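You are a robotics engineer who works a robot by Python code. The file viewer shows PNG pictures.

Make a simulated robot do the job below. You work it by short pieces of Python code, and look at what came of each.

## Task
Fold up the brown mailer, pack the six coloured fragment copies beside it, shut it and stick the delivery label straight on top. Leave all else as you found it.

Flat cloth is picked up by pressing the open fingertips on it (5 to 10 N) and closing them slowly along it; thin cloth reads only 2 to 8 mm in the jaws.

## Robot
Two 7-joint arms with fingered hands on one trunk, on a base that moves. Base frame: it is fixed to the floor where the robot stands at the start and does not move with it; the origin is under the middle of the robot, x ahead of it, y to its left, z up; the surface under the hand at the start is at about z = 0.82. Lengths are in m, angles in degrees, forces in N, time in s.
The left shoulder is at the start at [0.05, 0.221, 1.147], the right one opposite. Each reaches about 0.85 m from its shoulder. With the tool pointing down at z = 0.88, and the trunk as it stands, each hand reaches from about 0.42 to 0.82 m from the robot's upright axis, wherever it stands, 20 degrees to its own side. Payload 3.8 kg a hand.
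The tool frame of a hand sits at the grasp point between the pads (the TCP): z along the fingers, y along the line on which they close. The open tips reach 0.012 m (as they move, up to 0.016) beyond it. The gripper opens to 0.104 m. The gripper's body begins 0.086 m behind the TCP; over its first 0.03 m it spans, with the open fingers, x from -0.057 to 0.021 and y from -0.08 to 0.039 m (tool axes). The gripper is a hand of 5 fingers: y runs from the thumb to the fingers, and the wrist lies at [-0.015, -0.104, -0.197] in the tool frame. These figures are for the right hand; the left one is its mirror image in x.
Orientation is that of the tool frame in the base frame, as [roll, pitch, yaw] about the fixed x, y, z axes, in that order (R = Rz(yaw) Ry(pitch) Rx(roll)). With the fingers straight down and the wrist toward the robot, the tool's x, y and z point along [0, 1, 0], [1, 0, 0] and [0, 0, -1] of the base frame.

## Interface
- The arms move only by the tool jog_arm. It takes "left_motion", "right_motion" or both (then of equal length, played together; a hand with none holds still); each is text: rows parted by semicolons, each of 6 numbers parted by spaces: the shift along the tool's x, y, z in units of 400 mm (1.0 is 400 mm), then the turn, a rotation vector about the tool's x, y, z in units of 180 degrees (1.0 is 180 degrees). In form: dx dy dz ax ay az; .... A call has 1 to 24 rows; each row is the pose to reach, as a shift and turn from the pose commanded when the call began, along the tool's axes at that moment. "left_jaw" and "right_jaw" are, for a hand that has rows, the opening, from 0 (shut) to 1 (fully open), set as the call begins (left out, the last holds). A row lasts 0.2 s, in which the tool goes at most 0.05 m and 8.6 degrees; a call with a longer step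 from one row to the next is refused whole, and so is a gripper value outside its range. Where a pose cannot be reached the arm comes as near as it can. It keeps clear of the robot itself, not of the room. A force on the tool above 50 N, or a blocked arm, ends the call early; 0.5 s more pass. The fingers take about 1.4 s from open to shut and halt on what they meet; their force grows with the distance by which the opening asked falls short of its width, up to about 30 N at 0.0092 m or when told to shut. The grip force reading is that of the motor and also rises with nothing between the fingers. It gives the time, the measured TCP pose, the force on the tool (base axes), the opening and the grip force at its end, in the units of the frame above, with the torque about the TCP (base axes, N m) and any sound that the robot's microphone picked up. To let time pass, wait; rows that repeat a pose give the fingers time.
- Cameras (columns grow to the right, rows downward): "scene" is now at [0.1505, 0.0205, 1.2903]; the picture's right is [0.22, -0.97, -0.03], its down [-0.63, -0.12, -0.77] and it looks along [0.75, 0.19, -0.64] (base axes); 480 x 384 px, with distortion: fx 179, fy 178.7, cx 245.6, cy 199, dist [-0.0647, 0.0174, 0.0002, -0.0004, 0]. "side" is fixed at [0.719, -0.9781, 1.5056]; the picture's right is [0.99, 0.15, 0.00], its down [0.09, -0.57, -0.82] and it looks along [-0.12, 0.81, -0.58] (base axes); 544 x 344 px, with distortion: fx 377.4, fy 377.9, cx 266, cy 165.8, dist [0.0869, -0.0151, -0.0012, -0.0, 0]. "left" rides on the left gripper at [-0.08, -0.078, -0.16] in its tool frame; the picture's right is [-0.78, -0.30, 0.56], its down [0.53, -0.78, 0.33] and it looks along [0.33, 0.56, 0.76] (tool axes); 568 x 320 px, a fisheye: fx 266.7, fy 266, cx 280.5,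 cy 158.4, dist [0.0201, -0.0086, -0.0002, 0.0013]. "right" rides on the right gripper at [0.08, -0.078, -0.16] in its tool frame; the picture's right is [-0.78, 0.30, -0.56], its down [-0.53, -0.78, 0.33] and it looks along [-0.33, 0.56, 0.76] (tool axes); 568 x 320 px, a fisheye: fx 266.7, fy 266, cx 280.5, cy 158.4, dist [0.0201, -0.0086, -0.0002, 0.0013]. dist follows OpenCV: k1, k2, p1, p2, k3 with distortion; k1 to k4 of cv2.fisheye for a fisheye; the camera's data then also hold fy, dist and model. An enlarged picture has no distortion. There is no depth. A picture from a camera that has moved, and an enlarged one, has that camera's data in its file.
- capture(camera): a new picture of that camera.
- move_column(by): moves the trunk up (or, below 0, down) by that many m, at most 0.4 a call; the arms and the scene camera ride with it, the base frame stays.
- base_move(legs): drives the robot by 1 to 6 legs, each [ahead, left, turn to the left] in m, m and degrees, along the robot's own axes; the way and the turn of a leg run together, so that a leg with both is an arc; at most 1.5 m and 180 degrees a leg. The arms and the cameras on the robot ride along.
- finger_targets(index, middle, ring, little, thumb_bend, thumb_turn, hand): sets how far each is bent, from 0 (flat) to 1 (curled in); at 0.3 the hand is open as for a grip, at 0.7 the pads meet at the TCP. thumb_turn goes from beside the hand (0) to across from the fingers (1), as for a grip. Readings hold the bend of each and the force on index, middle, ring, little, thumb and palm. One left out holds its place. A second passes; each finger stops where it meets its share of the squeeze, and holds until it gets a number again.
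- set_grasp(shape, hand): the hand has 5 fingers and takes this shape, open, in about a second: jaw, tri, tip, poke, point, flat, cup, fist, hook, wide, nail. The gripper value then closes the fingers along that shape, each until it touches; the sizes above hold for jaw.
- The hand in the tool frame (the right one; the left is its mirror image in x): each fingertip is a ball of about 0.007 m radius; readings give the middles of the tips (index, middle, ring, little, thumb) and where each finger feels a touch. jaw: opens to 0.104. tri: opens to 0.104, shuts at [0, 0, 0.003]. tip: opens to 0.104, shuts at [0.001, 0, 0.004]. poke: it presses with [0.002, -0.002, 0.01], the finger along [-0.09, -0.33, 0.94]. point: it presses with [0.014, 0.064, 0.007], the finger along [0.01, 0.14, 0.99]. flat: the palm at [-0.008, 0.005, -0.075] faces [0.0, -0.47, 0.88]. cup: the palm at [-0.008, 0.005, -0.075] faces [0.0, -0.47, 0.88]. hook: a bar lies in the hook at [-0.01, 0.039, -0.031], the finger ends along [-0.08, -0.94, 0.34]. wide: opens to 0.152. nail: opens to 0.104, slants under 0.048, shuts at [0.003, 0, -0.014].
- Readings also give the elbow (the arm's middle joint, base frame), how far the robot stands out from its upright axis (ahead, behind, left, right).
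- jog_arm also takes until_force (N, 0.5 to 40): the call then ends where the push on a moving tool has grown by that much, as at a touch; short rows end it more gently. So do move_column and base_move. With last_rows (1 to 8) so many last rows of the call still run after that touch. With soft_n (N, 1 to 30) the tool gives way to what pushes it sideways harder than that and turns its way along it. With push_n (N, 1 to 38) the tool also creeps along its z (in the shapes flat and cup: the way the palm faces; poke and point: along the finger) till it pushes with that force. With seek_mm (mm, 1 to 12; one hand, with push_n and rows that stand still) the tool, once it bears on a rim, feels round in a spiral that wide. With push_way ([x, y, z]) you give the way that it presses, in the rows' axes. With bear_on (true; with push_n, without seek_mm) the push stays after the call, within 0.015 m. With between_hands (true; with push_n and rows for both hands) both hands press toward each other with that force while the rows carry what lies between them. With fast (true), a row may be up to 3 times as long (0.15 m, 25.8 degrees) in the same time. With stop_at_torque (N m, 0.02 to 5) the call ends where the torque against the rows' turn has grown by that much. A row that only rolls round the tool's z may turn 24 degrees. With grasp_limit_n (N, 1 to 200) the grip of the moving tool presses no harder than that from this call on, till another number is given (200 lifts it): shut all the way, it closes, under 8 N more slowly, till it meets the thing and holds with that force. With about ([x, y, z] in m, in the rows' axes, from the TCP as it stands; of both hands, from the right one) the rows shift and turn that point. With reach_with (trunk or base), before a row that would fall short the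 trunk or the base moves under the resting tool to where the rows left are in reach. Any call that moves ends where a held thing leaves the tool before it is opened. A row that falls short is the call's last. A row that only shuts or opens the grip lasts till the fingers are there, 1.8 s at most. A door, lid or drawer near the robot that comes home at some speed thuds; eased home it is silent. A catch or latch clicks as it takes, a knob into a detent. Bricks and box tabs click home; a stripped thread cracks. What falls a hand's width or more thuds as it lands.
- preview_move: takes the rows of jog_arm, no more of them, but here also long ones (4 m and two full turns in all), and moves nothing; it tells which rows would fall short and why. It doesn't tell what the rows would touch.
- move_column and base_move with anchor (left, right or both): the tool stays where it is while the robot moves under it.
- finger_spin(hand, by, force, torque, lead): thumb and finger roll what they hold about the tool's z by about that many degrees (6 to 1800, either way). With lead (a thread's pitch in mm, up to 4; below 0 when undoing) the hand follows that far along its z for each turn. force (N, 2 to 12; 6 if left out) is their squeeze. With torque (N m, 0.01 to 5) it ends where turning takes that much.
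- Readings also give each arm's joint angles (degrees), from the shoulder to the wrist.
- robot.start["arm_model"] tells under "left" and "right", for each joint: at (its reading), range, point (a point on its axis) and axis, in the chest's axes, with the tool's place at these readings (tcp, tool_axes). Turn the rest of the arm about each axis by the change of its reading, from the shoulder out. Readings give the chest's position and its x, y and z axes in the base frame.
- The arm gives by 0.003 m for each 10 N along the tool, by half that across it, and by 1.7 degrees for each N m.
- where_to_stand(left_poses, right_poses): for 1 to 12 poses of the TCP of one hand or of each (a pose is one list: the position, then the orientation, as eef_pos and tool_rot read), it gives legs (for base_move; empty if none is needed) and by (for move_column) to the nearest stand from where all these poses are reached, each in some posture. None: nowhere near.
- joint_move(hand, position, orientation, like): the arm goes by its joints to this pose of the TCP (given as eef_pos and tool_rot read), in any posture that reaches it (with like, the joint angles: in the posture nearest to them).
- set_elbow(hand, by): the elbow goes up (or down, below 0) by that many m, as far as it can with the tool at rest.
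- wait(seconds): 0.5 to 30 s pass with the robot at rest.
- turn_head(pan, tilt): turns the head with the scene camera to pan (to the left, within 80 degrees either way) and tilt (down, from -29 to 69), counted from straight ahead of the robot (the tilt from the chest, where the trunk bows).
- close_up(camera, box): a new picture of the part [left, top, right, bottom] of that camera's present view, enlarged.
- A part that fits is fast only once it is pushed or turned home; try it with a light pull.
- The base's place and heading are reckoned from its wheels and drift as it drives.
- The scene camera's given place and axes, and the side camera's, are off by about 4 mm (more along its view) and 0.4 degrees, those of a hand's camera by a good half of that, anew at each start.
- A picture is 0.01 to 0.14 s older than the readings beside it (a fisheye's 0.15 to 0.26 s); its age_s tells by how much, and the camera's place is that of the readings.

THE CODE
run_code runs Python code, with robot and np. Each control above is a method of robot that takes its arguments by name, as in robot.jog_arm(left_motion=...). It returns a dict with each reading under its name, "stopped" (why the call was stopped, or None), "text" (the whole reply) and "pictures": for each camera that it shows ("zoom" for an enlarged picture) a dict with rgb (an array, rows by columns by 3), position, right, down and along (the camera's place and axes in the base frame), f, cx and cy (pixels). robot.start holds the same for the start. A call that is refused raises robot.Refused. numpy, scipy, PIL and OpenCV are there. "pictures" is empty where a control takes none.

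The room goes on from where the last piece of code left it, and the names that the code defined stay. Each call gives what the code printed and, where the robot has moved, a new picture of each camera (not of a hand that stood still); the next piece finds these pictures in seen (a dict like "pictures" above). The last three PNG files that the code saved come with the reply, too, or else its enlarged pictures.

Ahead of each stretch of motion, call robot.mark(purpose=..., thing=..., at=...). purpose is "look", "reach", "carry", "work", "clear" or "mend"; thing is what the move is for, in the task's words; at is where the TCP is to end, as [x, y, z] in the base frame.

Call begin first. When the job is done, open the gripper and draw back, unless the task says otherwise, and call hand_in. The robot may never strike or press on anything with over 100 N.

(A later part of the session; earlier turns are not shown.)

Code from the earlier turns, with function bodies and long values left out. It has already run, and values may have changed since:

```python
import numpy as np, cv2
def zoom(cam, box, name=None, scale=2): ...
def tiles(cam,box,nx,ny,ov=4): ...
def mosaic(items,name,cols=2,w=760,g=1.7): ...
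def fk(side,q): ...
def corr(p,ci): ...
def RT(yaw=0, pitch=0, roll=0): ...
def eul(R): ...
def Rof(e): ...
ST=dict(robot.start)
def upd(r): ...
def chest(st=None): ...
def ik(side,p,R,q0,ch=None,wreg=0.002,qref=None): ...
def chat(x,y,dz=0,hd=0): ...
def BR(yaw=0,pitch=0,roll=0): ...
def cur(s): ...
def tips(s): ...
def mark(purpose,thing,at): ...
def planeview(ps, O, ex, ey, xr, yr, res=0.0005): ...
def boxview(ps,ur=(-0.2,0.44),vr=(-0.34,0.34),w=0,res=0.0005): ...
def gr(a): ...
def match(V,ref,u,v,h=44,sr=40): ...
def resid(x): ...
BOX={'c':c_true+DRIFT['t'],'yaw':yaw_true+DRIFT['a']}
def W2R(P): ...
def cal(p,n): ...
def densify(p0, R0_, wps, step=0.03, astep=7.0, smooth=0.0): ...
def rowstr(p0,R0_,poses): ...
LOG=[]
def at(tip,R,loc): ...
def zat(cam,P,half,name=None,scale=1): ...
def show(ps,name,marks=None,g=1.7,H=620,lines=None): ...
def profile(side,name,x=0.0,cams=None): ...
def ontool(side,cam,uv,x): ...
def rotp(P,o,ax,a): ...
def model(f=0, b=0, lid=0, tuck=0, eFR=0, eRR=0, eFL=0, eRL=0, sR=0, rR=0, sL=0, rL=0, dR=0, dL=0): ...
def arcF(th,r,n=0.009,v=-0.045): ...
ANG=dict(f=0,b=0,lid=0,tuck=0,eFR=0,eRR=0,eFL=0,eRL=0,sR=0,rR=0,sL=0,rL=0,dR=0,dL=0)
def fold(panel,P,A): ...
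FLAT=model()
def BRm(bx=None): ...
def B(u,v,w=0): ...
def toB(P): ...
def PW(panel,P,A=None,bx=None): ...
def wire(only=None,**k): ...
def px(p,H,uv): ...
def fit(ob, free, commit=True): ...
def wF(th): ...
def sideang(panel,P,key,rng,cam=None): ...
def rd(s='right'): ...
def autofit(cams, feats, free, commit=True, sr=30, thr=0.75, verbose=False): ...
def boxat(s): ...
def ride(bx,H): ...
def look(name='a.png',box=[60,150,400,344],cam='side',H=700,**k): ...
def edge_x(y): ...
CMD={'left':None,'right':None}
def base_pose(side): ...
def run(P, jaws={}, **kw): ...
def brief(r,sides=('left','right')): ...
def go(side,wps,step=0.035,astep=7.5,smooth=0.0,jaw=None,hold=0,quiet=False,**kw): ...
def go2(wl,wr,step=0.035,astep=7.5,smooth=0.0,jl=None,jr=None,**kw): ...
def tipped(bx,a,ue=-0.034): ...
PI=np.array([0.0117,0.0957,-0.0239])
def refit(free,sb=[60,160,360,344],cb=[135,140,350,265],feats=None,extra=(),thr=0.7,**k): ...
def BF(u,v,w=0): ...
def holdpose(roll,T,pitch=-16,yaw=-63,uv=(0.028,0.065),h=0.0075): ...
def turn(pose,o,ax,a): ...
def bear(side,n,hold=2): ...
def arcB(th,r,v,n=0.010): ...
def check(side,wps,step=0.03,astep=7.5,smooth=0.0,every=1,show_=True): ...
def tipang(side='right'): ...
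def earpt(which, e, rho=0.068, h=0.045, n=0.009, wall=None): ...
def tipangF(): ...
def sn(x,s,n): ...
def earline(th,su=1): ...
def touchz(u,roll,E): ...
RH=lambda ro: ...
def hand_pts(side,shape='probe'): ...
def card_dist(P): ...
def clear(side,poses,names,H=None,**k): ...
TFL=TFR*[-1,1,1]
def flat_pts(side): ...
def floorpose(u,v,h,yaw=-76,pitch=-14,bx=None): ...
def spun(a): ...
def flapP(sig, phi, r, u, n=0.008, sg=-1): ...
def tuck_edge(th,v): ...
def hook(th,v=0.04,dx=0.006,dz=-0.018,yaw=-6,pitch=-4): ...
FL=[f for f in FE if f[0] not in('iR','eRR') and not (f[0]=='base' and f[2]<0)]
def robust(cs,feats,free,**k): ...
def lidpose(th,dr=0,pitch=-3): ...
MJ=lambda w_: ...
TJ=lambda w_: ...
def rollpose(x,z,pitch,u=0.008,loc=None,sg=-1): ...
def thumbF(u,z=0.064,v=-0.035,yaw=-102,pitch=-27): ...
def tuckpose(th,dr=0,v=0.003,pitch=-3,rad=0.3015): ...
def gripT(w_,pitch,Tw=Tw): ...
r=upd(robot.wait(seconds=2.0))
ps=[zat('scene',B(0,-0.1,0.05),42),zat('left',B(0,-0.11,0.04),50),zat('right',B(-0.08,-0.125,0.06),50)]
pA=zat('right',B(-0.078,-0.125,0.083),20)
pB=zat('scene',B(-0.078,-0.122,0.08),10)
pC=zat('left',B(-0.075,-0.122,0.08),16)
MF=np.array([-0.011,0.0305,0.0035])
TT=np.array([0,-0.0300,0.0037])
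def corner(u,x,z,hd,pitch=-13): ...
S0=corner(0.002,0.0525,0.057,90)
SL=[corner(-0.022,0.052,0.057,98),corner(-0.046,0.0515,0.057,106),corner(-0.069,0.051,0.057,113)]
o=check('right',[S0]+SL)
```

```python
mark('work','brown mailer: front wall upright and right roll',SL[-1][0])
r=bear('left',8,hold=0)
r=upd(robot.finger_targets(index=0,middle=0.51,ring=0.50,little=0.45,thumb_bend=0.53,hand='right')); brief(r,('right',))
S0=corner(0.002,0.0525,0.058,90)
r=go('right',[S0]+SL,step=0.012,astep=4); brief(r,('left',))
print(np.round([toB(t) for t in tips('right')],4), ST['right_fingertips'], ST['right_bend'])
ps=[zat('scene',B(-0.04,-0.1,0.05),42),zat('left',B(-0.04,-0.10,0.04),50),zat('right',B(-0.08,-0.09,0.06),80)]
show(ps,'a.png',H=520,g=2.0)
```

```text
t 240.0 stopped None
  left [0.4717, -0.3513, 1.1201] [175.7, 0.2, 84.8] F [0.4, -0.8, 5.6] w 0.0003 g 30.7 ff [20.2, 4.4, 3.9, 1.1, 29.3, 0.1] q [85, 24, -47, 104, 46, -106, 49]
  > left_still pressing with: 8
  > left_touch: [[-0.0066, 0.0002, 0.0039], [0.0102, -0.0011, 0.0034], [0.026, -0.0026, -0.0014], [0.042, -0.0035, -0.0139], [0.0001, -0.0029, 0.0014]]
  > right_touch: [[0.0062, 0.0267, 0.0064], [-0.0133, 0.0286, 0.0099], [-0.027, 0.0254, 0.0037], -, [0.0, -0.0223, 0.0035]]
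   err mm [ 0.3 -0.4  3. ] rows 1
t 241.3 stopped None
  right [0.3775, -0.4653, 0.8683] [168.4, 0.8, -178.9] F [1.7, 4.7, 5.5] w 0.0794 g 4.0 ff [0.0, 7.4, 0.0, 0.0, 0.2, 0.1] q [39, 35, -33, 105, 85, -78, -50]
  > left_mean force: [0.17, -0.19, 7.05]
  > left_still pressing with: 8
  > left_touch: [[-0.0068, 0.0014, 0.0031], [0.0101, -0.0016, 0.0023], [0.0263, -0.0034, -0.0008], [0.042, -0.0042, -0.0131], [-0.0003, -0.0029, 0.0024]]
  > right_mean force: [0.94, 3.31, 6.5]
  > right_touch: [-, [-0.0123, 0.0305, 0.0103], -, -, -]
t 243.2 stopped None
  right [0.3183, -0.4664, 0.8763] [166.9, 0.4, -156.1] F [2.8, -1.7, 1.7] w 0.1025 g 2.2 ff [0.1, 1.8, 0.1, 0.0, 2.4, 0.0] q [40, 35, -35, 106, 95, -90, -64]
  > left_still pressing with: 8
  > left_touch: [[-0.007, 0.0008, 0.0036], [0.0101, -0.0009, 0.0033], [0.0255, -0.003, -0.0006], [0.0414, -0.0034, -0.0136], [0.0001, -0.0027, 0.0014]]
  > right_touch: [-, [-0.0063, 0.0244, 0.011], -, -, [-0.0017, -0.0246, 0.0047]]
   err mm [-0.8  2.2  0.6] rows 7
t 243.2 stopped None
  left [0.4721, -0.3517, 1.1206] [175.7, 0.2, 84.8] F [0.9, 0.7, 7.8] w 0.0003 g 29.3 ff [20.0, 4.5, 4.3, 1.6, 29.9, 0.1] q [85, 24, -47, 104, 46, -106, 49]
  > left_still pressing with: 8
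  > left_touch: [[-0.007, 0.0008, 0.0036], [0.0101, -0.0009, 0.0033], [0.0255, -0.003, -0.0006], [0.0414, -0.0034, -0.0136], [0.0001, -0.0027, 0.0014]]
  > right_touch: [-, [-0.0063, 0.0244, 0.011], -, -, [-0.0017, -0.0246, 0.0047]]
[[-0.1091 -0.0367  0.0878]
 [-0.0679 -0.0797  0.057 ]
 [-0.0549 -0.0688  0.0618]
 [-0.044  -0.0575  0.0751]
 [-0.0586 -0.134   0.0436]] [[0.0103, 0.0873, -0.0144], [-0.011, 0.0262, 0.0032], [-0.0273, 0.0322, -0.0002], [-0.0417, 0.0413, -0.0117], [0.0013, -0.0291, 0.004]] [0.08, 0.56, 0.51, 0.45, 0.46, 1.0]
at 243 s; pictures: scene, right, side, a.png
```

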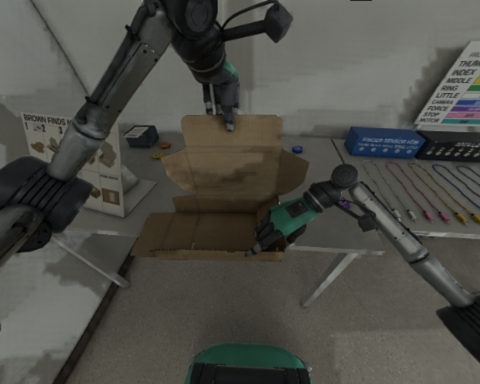

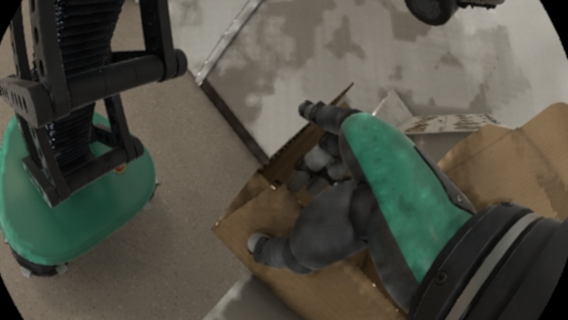

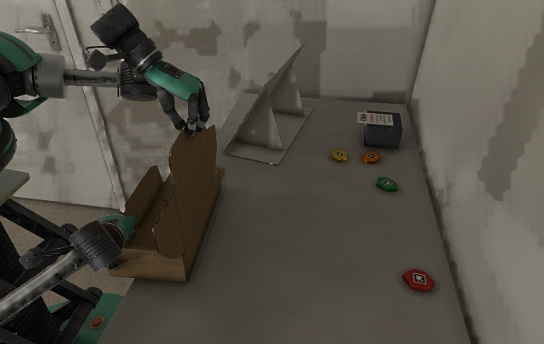

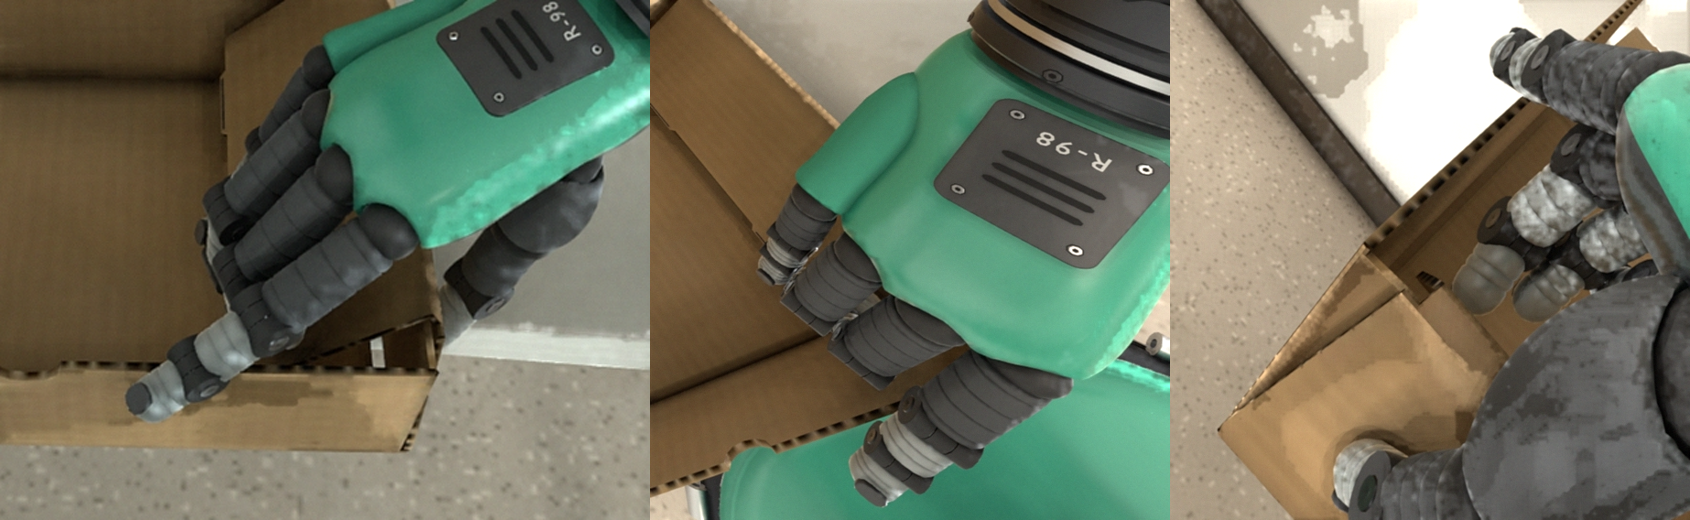

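```python
cs=[[cal(p,'side') for p in tiles('side',[90,90,320,320],3,2)],[cal(p,'scene') for p in tiles('scene',[115,80,320,270],3,2)],[cal(p,'left') for p in tiles('left',[200,0,568,320],3,2)]]
sv=(dict(BOX),dict(ANG)); ob=robust(cs,[f for f in FL if f[0]!='dR'],['x','y','yaw','b'],thr=0.7); BOX.update(sv[0])
r=upd(robot.finger_targets(index=0.24,hand='right')); brief(r,('right',)); print(np.round([toB(t) for t in tips('right')],4))
ps=[zat('scene',B(-0.04,-0.1,0.05),42),zat('left',B(-0.04,-0.10,0.04),50),zat('right',B(-0.08,-0.09,0.06),80)]
show(ps,'a.png',H=520,g=2.0,lines=wire(only=['front','oR']))
```

```text
14 features
fit {'c': array([ 0.3819, -0.3552,  0.8222]), 'yaw': 0.84, 'pitch': 0.0, 'roll': 0.0} {'b': 89.3} res [1.9 1.6 2.  3.1 1.6 2.7 3.3 3.2 3.4 1.3 5.  2.5 0.8 2.2]
fit {'c': array([ 0.3819, -0.3552,  0.8222]), 'yaw': 0.84, 'pitch': 0.0, 'roll': 0.0} {'b': 89.3} res [1.9 1.6 2.  3.1 1.6 2.7 3.3 3.2 3.4 1.3 5.  2.5 0.8 2.2]
t 244.1 stopped None
  right [0.317, -0.467, 0.8769] [166.9, 0.4, -156.2] F [2.3, -0.8, 1.3] w 0.0901 g 2.2 ff [0.6, 1.6, 0.1, 0.0, 2.4, 0.1] q [40, 35, -35, 106, 96, -90, -64]
  > left_mean force: [0.07, 1.1, 8.16]
  > left_still pressing with: 8
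  > left_touch: [[-0.007, 0.001, 0.0032], [0.0104, -0.0008, 0.003], [0.0254, -0.0031, -0.0009], [0.0419, -0.0034, -0.0134], [-0.0003, -0.0023, 0.0027]]
  > right_mean force: [2.13, -0.96, 0.84]
  > right_touch: [[0.0034, 0.0692, -0.0082], [-0.006, 0.0241, 0.0109], -, -, [-0.002, -0.0235, 0.0048]]
[[-0.1043 -0.0451  0.0766]
 [-0.0692 -0.0803  0.0576]
 [-0.0561 -0.0694  0.0624]
 [-0.0448 -0.0578  0.0764]
 [-0.0599 -0.1346  0.0442]]
at 244 s; pictures: scene, right, side, a.png
```

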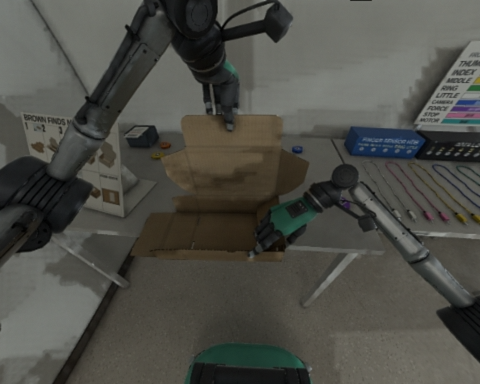

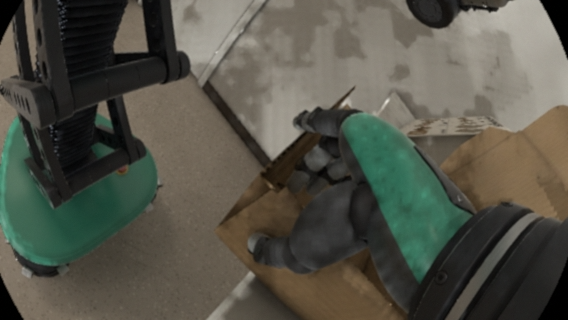

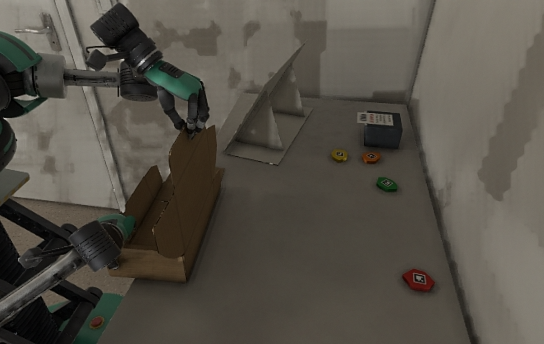

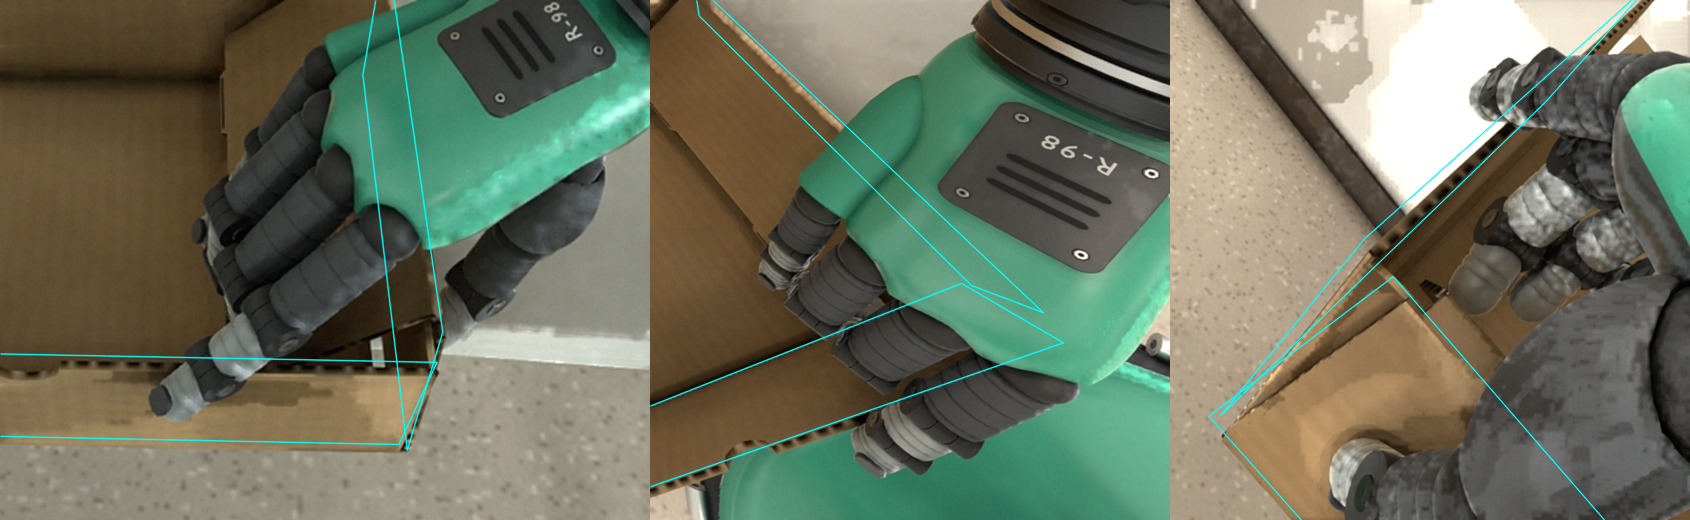

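```python
SL2=[corner(-0.064,0.0505,0.054,113),corner(-0.0555,0.0505,0.052,113)]
CMD['right']=SL[-1]
r=go('right',SL2,step=0.006); print(np.round([toB(t) for t in tips('right')],4), ST['right_bend'])
ps=[zat('scene',B(-0.04,-0.1,0.05),42),zat('left',B(-0.04,-0.10,0.04),50),zat('right',B(-0.08,-0.09,0.06),80)]
show(ps,'a.png',H=520,g=2.0)
```

```text
t 245.2 stopped None
  right [0.3292, -0.4658, 0.8735] [166.9, 0.1, -155.8] F [-3.1, -2.5, 4.1] w 0.0889 g 2.5 ff [1.8, 1.7, 0.1, 0.1, 2.6, 0.0] q [42, 33, -36, 103, 95, -91, -66]
  > left_still pressing with: 8
  > left_touch: [[-0.0073, 0.0018, 0.0033], [0.0097, -0.0006, 0.003], [0.0261, -0.0027, -0.001], [0.0417, -0.0039, -0.0119], [0.0, -0.0031, 0.0029]]
  > right_touch: [[0.0038, 0.067, -0.0156], [-0.006, 0.0242, 0.0097], -, -, [0.0012, -0.0216, 0.0047]]
   err mm [-3.4  3.   2.8] rows 3
[[-0.0924 -0.0444  0.0732]
 [-0.0574 -0.0798  0.0539]
 [-0.0441 -0.0684  0.0588]
 [-0.0327 -0.0557  0.0723]
 [-0.0494 -0.1338  0.0415]] [0.18, 0.56, 0.51, 0.44, 0.47, 0.99]
at 245 s; pictures: scene, right, side, a.png
```

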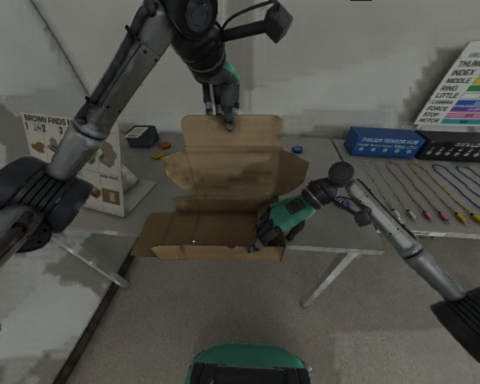

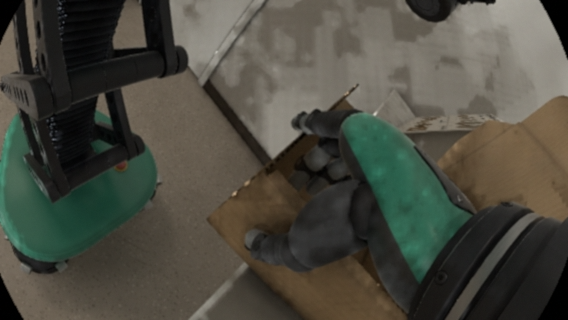

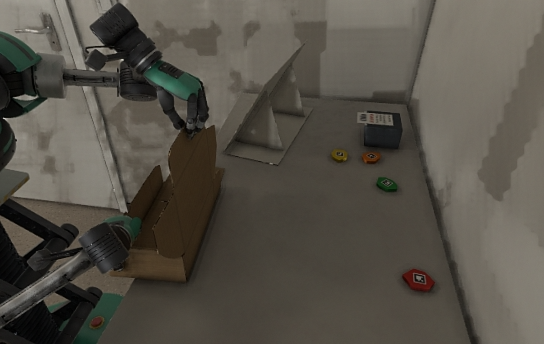

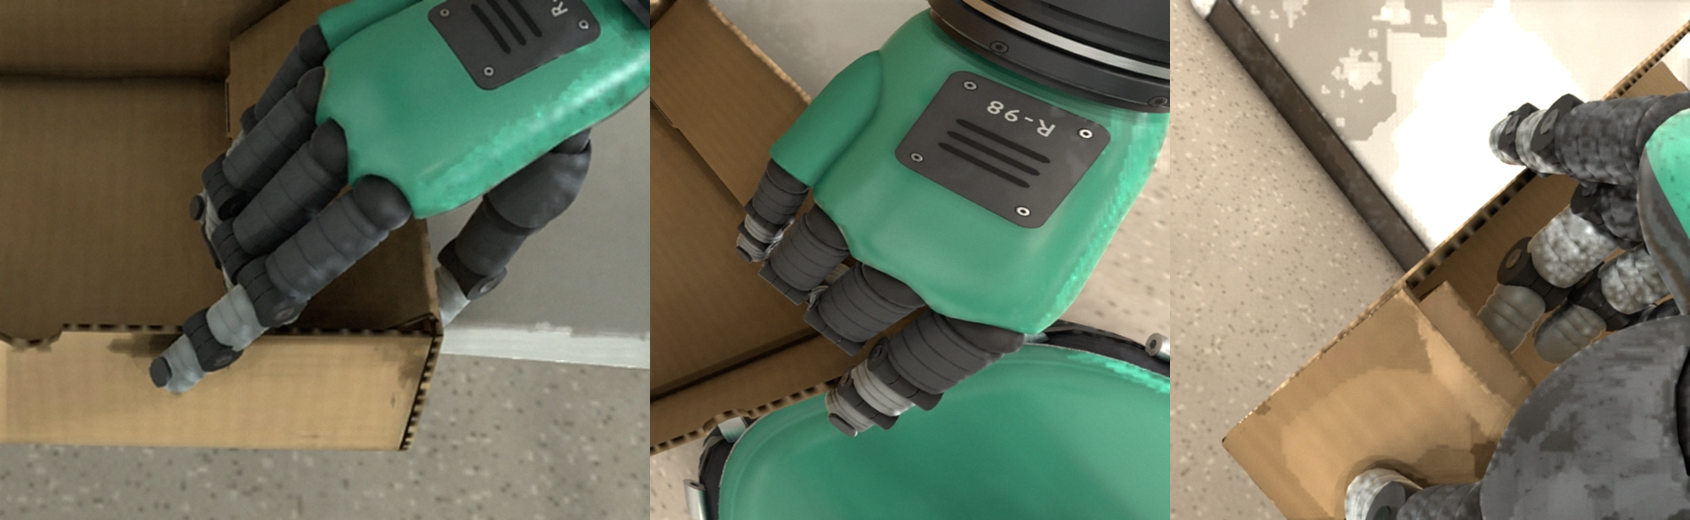

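```python
r=go('right',[corner(-0.058,0.0480,0.047,113)],step=0.005,grasp_limit_n=40)
r=upd(robot.finger_targets(middle=0.74,ring=0.78,hand='right')); brief(r); print(np.round([toB(t) for t in tips('right')],4), ST['right_bend'],ST['right_fingertips'])
ps=[zat('scene',B(-0.02,-0.1,0.05),42),zat('left',B(-0.0,-0.10,0.04),55),zat('right',B(-0.08,-0.09,0.06),80)]
show(ps,'a.png',H=520,g=2.0)
```

```text
t 245.9 stopped None
  right [0.3297, -0.469, 0.8671] [167.0, 0.2, -155.9] F [-0.1, -0.5, 4.7] w 0.0882 g 1.9 ff [1.2, 1.7, 0.1, 0.1, 1.3, 0.1] q [41, 34, -36, 103, 95, -91, -66]
  > left_still pressing with: 8
  > left_touch: [[-0.0077, 0.0008, 0.0048], [0.0092, -0.0007, 0.0034], [0.0258, -0.0032, 0.0002], [0.0417, -0.0031, -0.0133], [-0.0005, -0.0036, 0.0034]]
  > right_touch: [[0.0025, 0.0637, -0.0214], [-0.0068, 0.0224, 0.0079], -, -, [-0.0017, -0.0213, 0.0057]]
   err mm [-0.5  2.3  1.4] rows 2
t 247.1 stopped None
  left [0.4728, -0.3515, 1.1203] [175.7, 0.4, 84.9] F [1.0, 0.8, 7.7] w 0.0003 g 29.9 ff [20.8, 3.2, 3.5, 1.7, 28.8, 0.0] q [85, 24, -47, 104, 46, -106, 49]
  right [0.3294, -0.4685, 0.8669] [167.1, 0.2, -155.8] F [-1.1, 1.2, 1.9] w 0.0879 g 3.5 ff [1.5, 0.0, 3.1, 0.1, 2.3, 0.1] q [41, 34, -36, 103, 95, -91, -66]
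  > left_mean force: [0.02, 1.24, 7.62]
  > left_still pressing with: 8
  > left_touch: [[-0.0076, 0.0008, 0.0047], [0.0102, -0.0016, 0.0034], [0.0259, -0.003, -0.0013], [0.0422, -0.0042, -0.0123], [0.0003, -0.0029, 0.0032]]
  > right_mean force: [-0.44, -0.27, 3.34]
  > right_touch: [[0.0025, 0.0605, -0.0219], -, [-0.0198, -0.0059, -0.0045], -, [-0.0004, -0.0213, 0.0054]]
[[-0.0932 -0.0473  0.0663]
 [-0.0544 -0.0904  0.0436]
 [-0.0323 -0.1036  0.0544]
 [-0.0327 -0.0605  0.0634]
 [-0.0485 -0.1348  0.0358]] [0.18, 0.62, 0.75, 0.46, 0.59, 1.0] [[0.0087, 0.0754, -0.0049], [-0.0102, 0.0169, 0.005], [-0.0254, -0.001, -0.0101], [-0.0419, 0.0399, -0.0099], [0.0017, -0.027, 0.0029]]
at 247 s; pictures: scene, right, side, a.png
```

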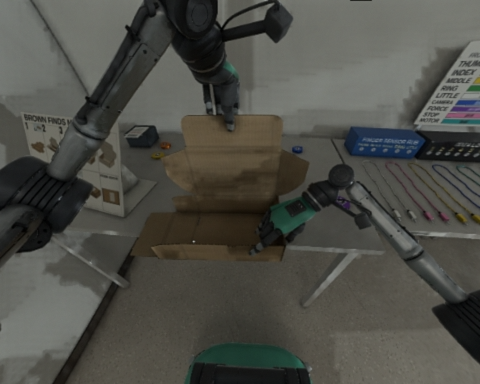

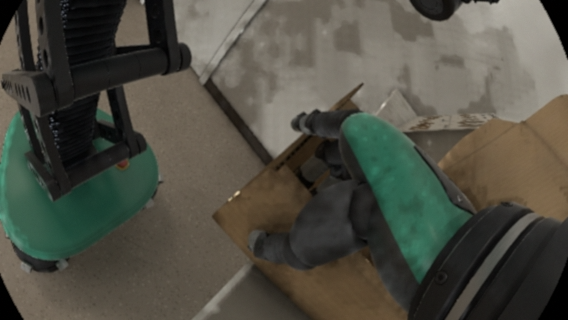

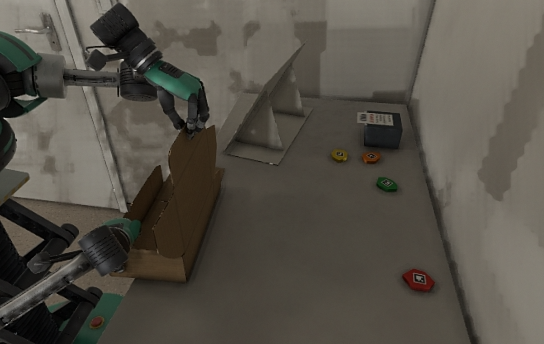

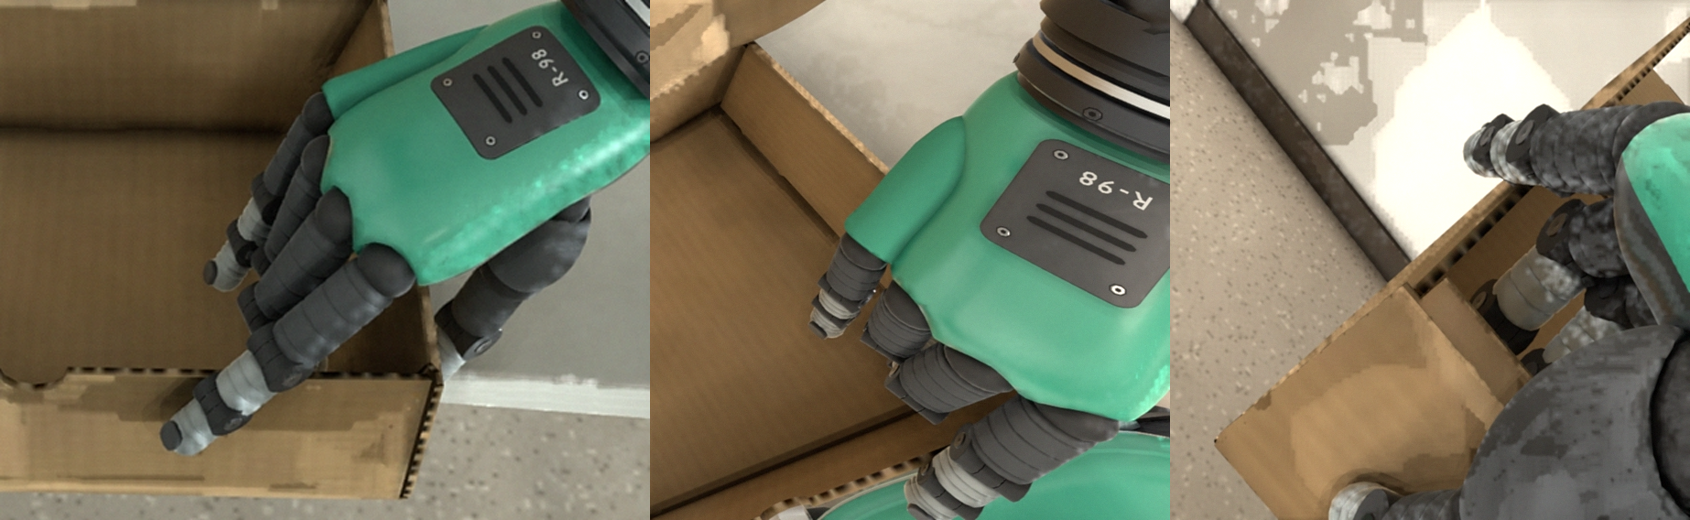

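```python
r=go('right',[corner(-0.058,0.0425,0.046,113)],step=0.006)
r=upd(robot.finger_targets(middle=0.80,ring=0.84,thumb_bend=0.62,hand='right')); brief(r); print(np.round([toB(t) for t in tips('right')],4), ST['right_bend'],ST['right_fingertips'])
ps=[zat('scene',B(-0.0,-0.1,0.05),42),zat('left',B(-0.0,-0.10,0.04),55),zat('right',B(-0.08,-0.09,0.06),80)]
show(ps,'a.png',H=520,g=2.0)
```

```text
t 247.9 stopped None
  right [0.3291, -0.4739, 0.8667] [167.1, 0.3, -155.6] F [0.9, 5.6, 1.4] w 0.0865 g 6.0 ff [0.8, 0.0, 7.6, 0.0, 2.5, 0.1] q [41, 34, -35, 103, 95, -91, -67]
  > left_still pressing with: 8
  > left_touch: [[-0.0066, 0.0012, 0.0039], [0.0091, -0.001, 0.0035], [0.0261, -0.0028, -0.0016], [0.0409, -0.0053, -0.0126], [-0.0006, -0.002, 0.0032]]
  > right_touch: [[0.0037, 0.0582, -0.0244], -, [-0.021, -0.0085, -0.007], -, [-0.002, -0.0214, 0.0057]]
   err mm [-1.2  2.9  2. ] rows 1
t 249.2 stopped None
  left [0.4721, -0.3529, 1.1203] [175.7, 0.4, 84.9] F [1.5, -3.6, 7.7] w 0.0003 g 30.5 ff [21.0, 2.4, 3.3, 0.2, 26.3, 0.0] q [85, 24, -47, 104, 46, -106, 49]
  right [0.3299, -0.4743, 0.8641] [167.5, 0.2, -155.3] F [0.6, 5.2, -0.9] w 0.082 g 14.9 ff [3.5, 6.5, 8.3, 0.0, 10.3, 0.0] q [41, 34, -36, 103, 95, -92, -67]
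  > left_mean force: [0.44, -2.64, 7.6]
  > left_still pressing with: 8
  > left_touch: [[-0.0072, 0.0011, 0.0048], [0.0094, -0.0007, 0.0028], [0.0264, -0.0028, -0.0008], -, [-0.0002, -0.0036, 0.0026]]
  > right_mean force: [0.36, 3.04, -0.3]
  > right_touch: [[0.0033, 0.053, -0.0273], [-0.0081, -0.0064, -0.0024], [-0.0199, -0.0116, -0.0107], -, [-0.0011, -0.0226, 0.0047]]
[[-0.0909 -0.0581  0.0593]
 [-0.0466 -0.1143  0.0453]
 [-0.0297 -0.1154  0.0558]
 [-0.0304 -0.0654  0.0619]
 [-0.0479 -0.1406  0.0332]] [0.22, 0.75, 0.78, 0.45, 0.58, 1.0] [[0.0083, 0.0693, -0.0025], [-0.01, -0.0013, -0.0037], [-0.0251, -0.0066, -0.0156], [-0.0443, 0.0398, -0.0115], [0.0017, -0.027, 0.0029]]
at 249 s; pictures: scene, right, side, a.png
```

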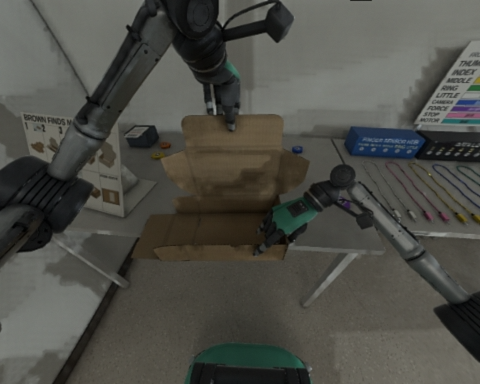

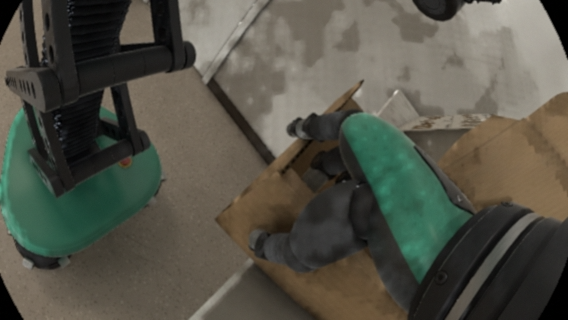

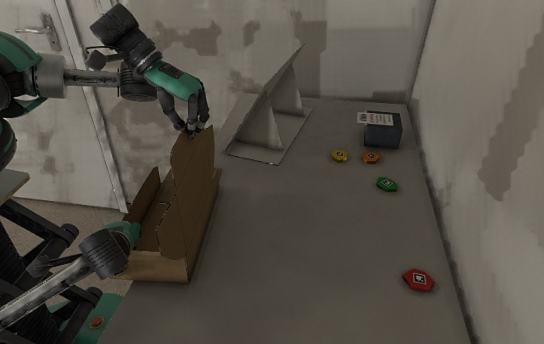

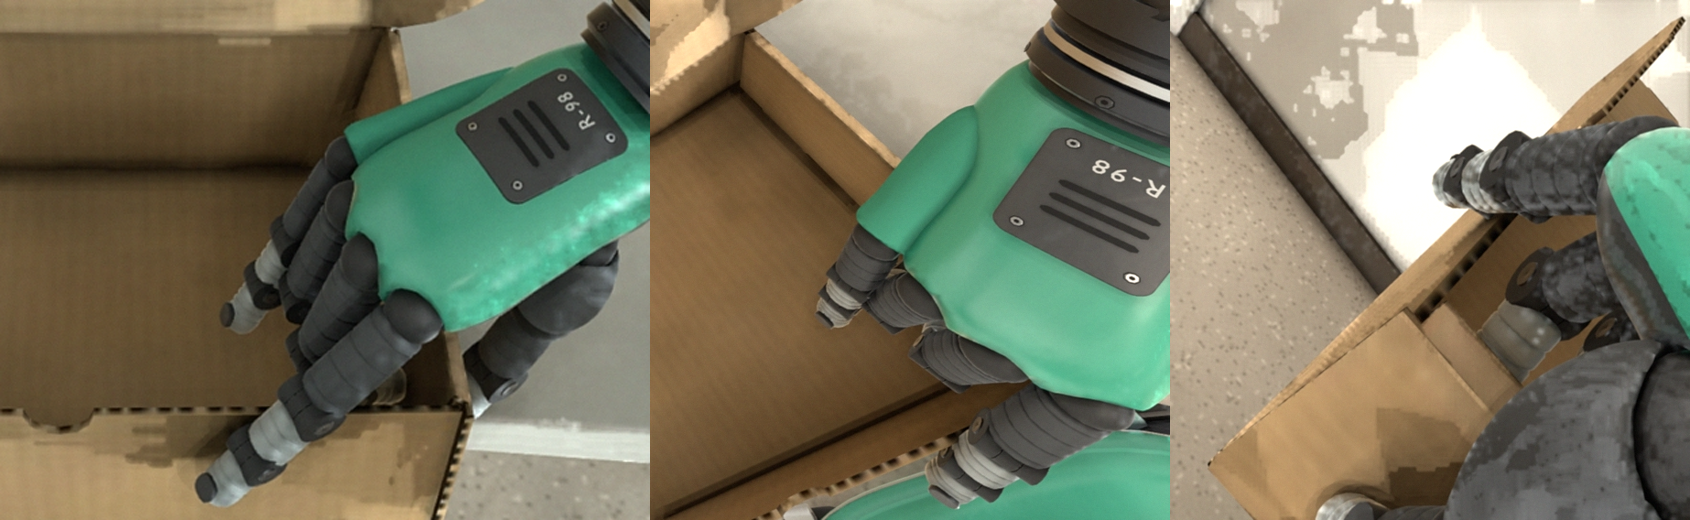

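```python
print(LOG[-1][-600:]); print(r['text'][-500:])
ps=[zat('scene',B(0.05,-0.125,0.02),18),zat('left',B(0.05,-0.12,0.02),26),zat('side',B(0.07,-0.13,0.05),20)]
show(ps,'c.png',H=560,g=2.6)
```

```text
.0402, -0.0117], [0.0017, -0.027, 0.0029]]
right_touch: [[0.0037, 0.0582, -0.0244], -, [-0.021, -0.0085, -0.007], -, [-0.002, -0.0214, 0.0057]]
right_joint angles: [40.7, 34.4, -35.3, 102.9, 95.3, -91.1, -67.0]
right_elbow: [0.1416, -0.7828, 0.9486]
right joints allow a turn about the tool's z of: [140.0, -130.0]
trunk travel left (down, up): [-0.226, 0.23]
robot x, y, heading: [-0.0655, -0.4099, 0.4]
stands out: [0.584, 0.355, 0.395, 0.451]
chest position: [-0.0557, -0.4107, 1.153]
chest axes: [[0.9903, 0.0035, -0.139], [-0.0036, 1.0, 0.0], [0.139, 0.0005, 0.9903]]
head pan, tilt: [2.9, 37.9]
53, -0.0273], [-0.0081, -0.0064, -0.0024], [-0.0199, -0.0116, -0.0107], -, [-0.0011, -0.0226, 0.0047]]
right_joint angles: [41.0, 34.3, -35.6, 102.6, 95.2, -91.5, -67.2]
right_elbow: [0.1409, -0.7813, 0.9499]
trunk travel left (down, up): [-0.226, 0.23]
robot x, y, heading: [-0.0655, -0.4099, 0.4]
stands out: [0.584, 0.355, 0.395, 0.45]
chest position: [-0.0558, -0.4114, 1.1531]
chest axes: [[0.9902, 0.0037, -0.1394], [-0.0038, 1.0, -0.0001], [0.1394, 0.0006, 0.9902]]
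head pan, tilt: [2.9, 37.9]
at 249 s; pictures: none, as the robot has not moved
```

View /workdir/runs/start0/c.png

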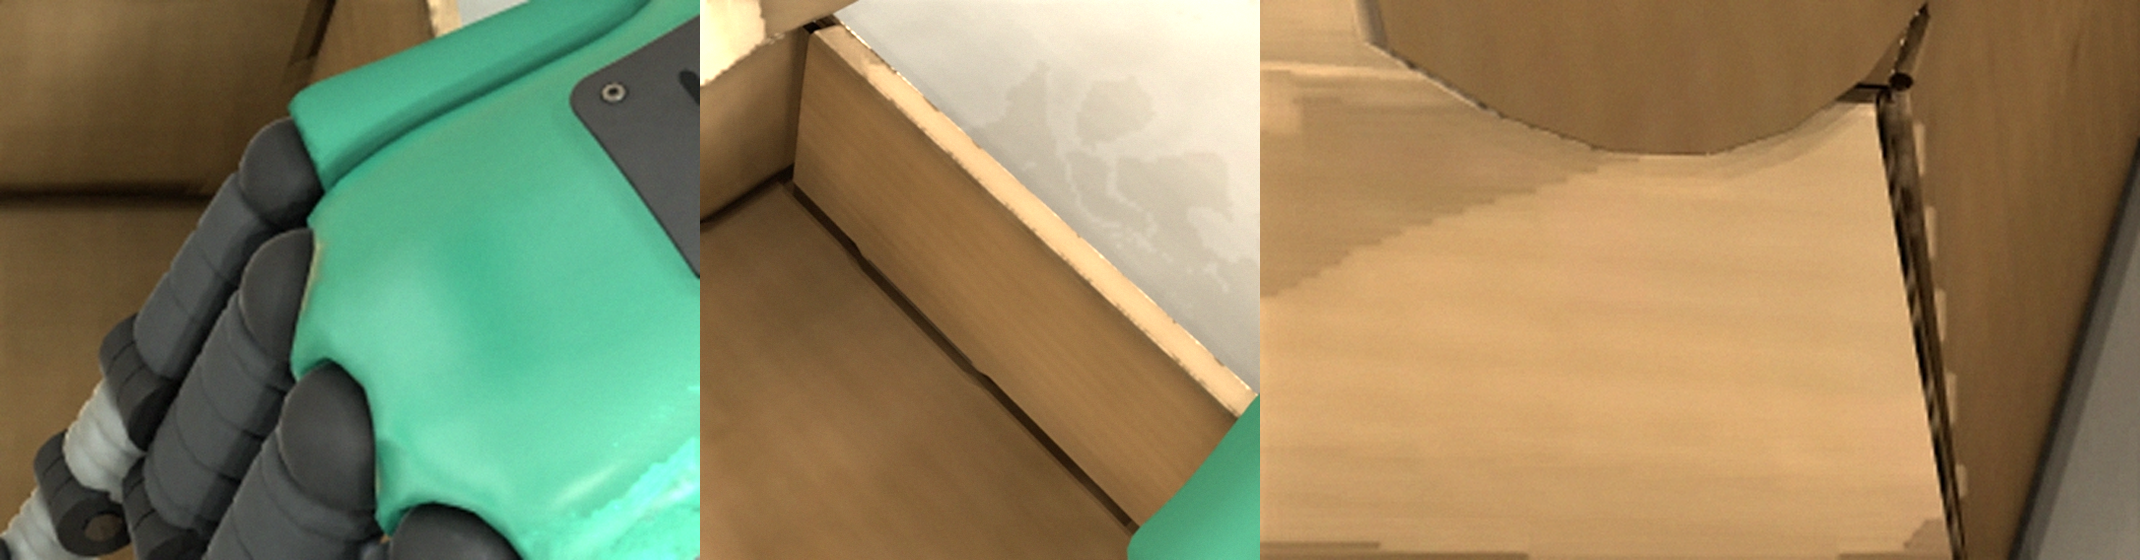

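```python
pl,Rl=cur('left')
LM_=TFL[1]
wl=[(pl+np.array([0.0,0,0.045]),RT(-8,-8)),(pl+np.array([-0.06,0.03,0.04]),RT(-28,-14)),at(B(0.01,0.0,0.24),BR(-62,-18),LM_),at(B(0.025,-0.04,0.165),BR(-80,-20),LM_)]
CMD['left']=None
o=check('left',wl+[at(B(0.034,-0.148,0.10),BR(-82,-20),LM_)]); print(np.round([x[0] for x in o[::3]]))
mark('reach','brown mailer: top of the right inner wall',at(B(0.034,-0.148,0.10),BR(-82,-20),LM_)[0])
r=go('left',[(pl+np.array([0,0,0.002]),Rl)],jaw=0.4,hold=2)
r=go('left',wl,step=0.04)
r=upd(robot.set_grasp(shape='flat',hand='left')); brief(r)
BOX['c']=np.array([0.384,-0.359,0.8222]); ANG.update(b=86,f=90,rR=176)
cs=[[cal(p,'side') for p in tiles('side',[90,90,320,320],3,2)],[cal(p,'scene') for p in tiles('scene',[115,80,320,270],3,2)]]
ob=robust(cs,[f for f in FL if f[0]!='dR'],['x','y','yaw','b'],thr=0.7)
print(np.round([toB(t) for t in tips('right')],4))
ps=[cal(zoom('side',[60,90,280,330]),'side'),zat('scene',B(-0.0,-0.06,0.05),60),zat('left',B(0.03,-0.125,0.08),70)]
show(ps,'a.png',H=520,g=2.0,lines=wire(only=['base','front','back','oR','lid']))
```

```text
left 18 rows; max err 0.0 0.0 qmin [  25.   24.  -46.  104.   47. -106.  -43.] qmax [ 88.  51.  -5. 135.  89. -68.  47.]
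  preview: every row is in reach | left fingertips at the last pose, as now bent (base frame): [[0.391, -0.42, 0.865], [0.407, -0.416, 0.866], [0.422, -0.409, 0.869], [0.437, -0.403, 0.88], [0.394, -0.407, 0.863]]
[[  87.   24.  -46.  104.   47. -106.   47.]
 [  79.   34.  -35.  118.   58. -100.   36.]
 [  57.   46.  -21.  131.   70.  -85.   18.]
 [  28.   51.   -5.  135.   83.  -74.   -9.]
 [  28.   43.  -14.  119.   89.  -74.  -37.]
 [  32.   33.  -25.  110.   82.  -72.  -42.]]
t 250.5 stopped None
  left [0.4738, -0.3544, 1.1224] [176.0, 0.1, 85.1] F [-0.2, -0.4, 0.4] w 0.0281 g 0.0 ff [0.1, 0.0, 0.1, 0.3, 0.0, 0.1] q [86, 25, -48, 104, 48, -106, 50]
  > left_mean force: [0.53, -1.02, 0.06]
  > left_touch: [-, -, -, [0.0428, 0.0137, -0.0108], -]
  > right_mean force: [-0.88, 0.76, -0.87]
  > right_touch: [-, [-0.0076, -0.0056, -0.0005], [-0.0197, -0.0133, -0.0123], -, [0.0011, -0.018, 0.0045]]
   err mm [ 1.7 -1.5  0.1] rows 3
t 253.4 stopped None
  left [0.3798, -0.3051, 0.9326] [160.0, -0.1, 11.2] F [-0.4, -0.5, 0.4] w 0.0423 g 0.1 ff [0.0, 0.1, 0.0, 0.0, 0.0, 0.0] q [32, 46, -21, 114, 94, -70, -43]
  > right_touch: [-, [-0.0068, -0.0062, -0.0005], [-0.0179, -0.0156, -0.0147], -, [0.0023, -0.0148, 0.0045]]
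   err mm [-0.8  2.1 -0. ] rows 11
t 254.3 stopped None
  left [0.3797, -0.3051, 0.9325] [160.2, 0.0, 11.2] F [-0.5, -0.1, 0.5] w 0.0961 g 0.1 ff [0.0, 0.0, 0.0, 0.1, 0.1, 0.1] q [32, 46, -21, 114, 94, -70, -43]
  right [0.3291, -0.4761, 0.8652] [167.3, -0.2, -155.9] F [0.6, 0.8, 0.0] w 0.0703 g 17.5 ff [0.0, 9.7, 8.9, 0.1, 16.7, 0.0] q [41, 34, -35, 103, 95, -91, -67]
  > right_touch: [-, [-0.0069, -0.0061, 0.0001], [-0.0178, -0.0157, -0.0147], -, [0.0029, -0.0148, 0.0037]]
0 features
fit {'c': array([ 0.384 , -0.359 ,  0.8222]), 'yaw': 1.3, 'pitch': 0.0, 'roll': 0.0} {'b': 86.0} res []
[[-0.0891 -0.0579  0.0592]
 [-0.0466 -0.1142  0.046 ]
 [-0.0305 -0.1223  0.0603]
 [-0.0304 -0.0641  0.0641]
 [-0.0564 -0.1343  0.0359]]
at 254 s; pictures: scene, right, left, side, a.png
```

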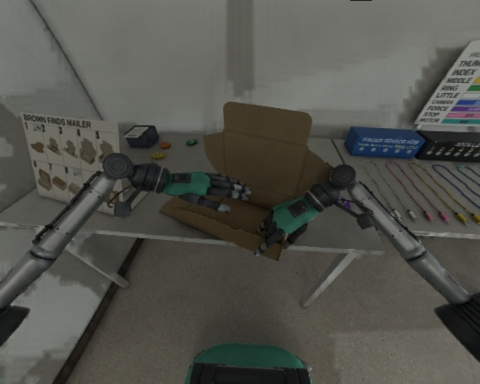

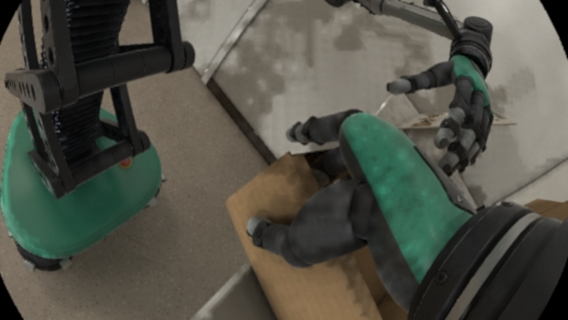

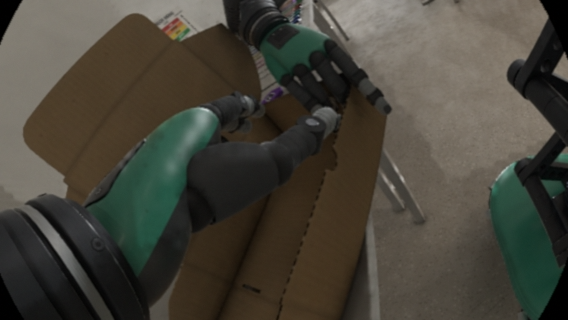

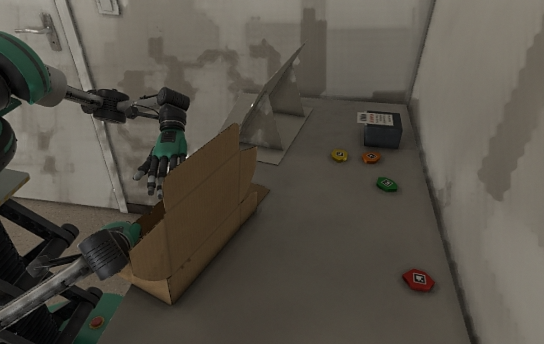

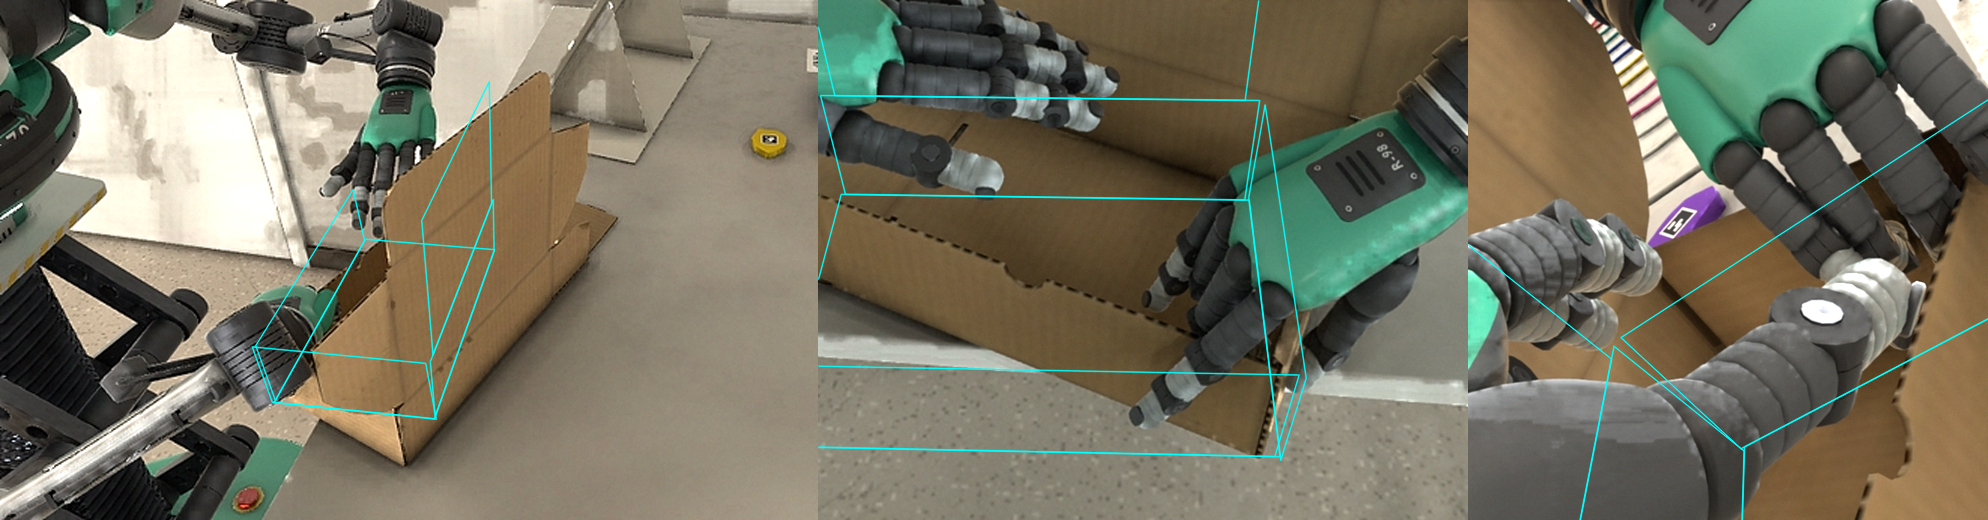

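```python
import inspect
mosaic([('side',[40,130,400,344]),('scene',[90,110,400,384]),('left',[0,0,568,320]),('right',[0,0,568,320])],'a.png')
```

```text
at 254 s; pictures: a.png
```

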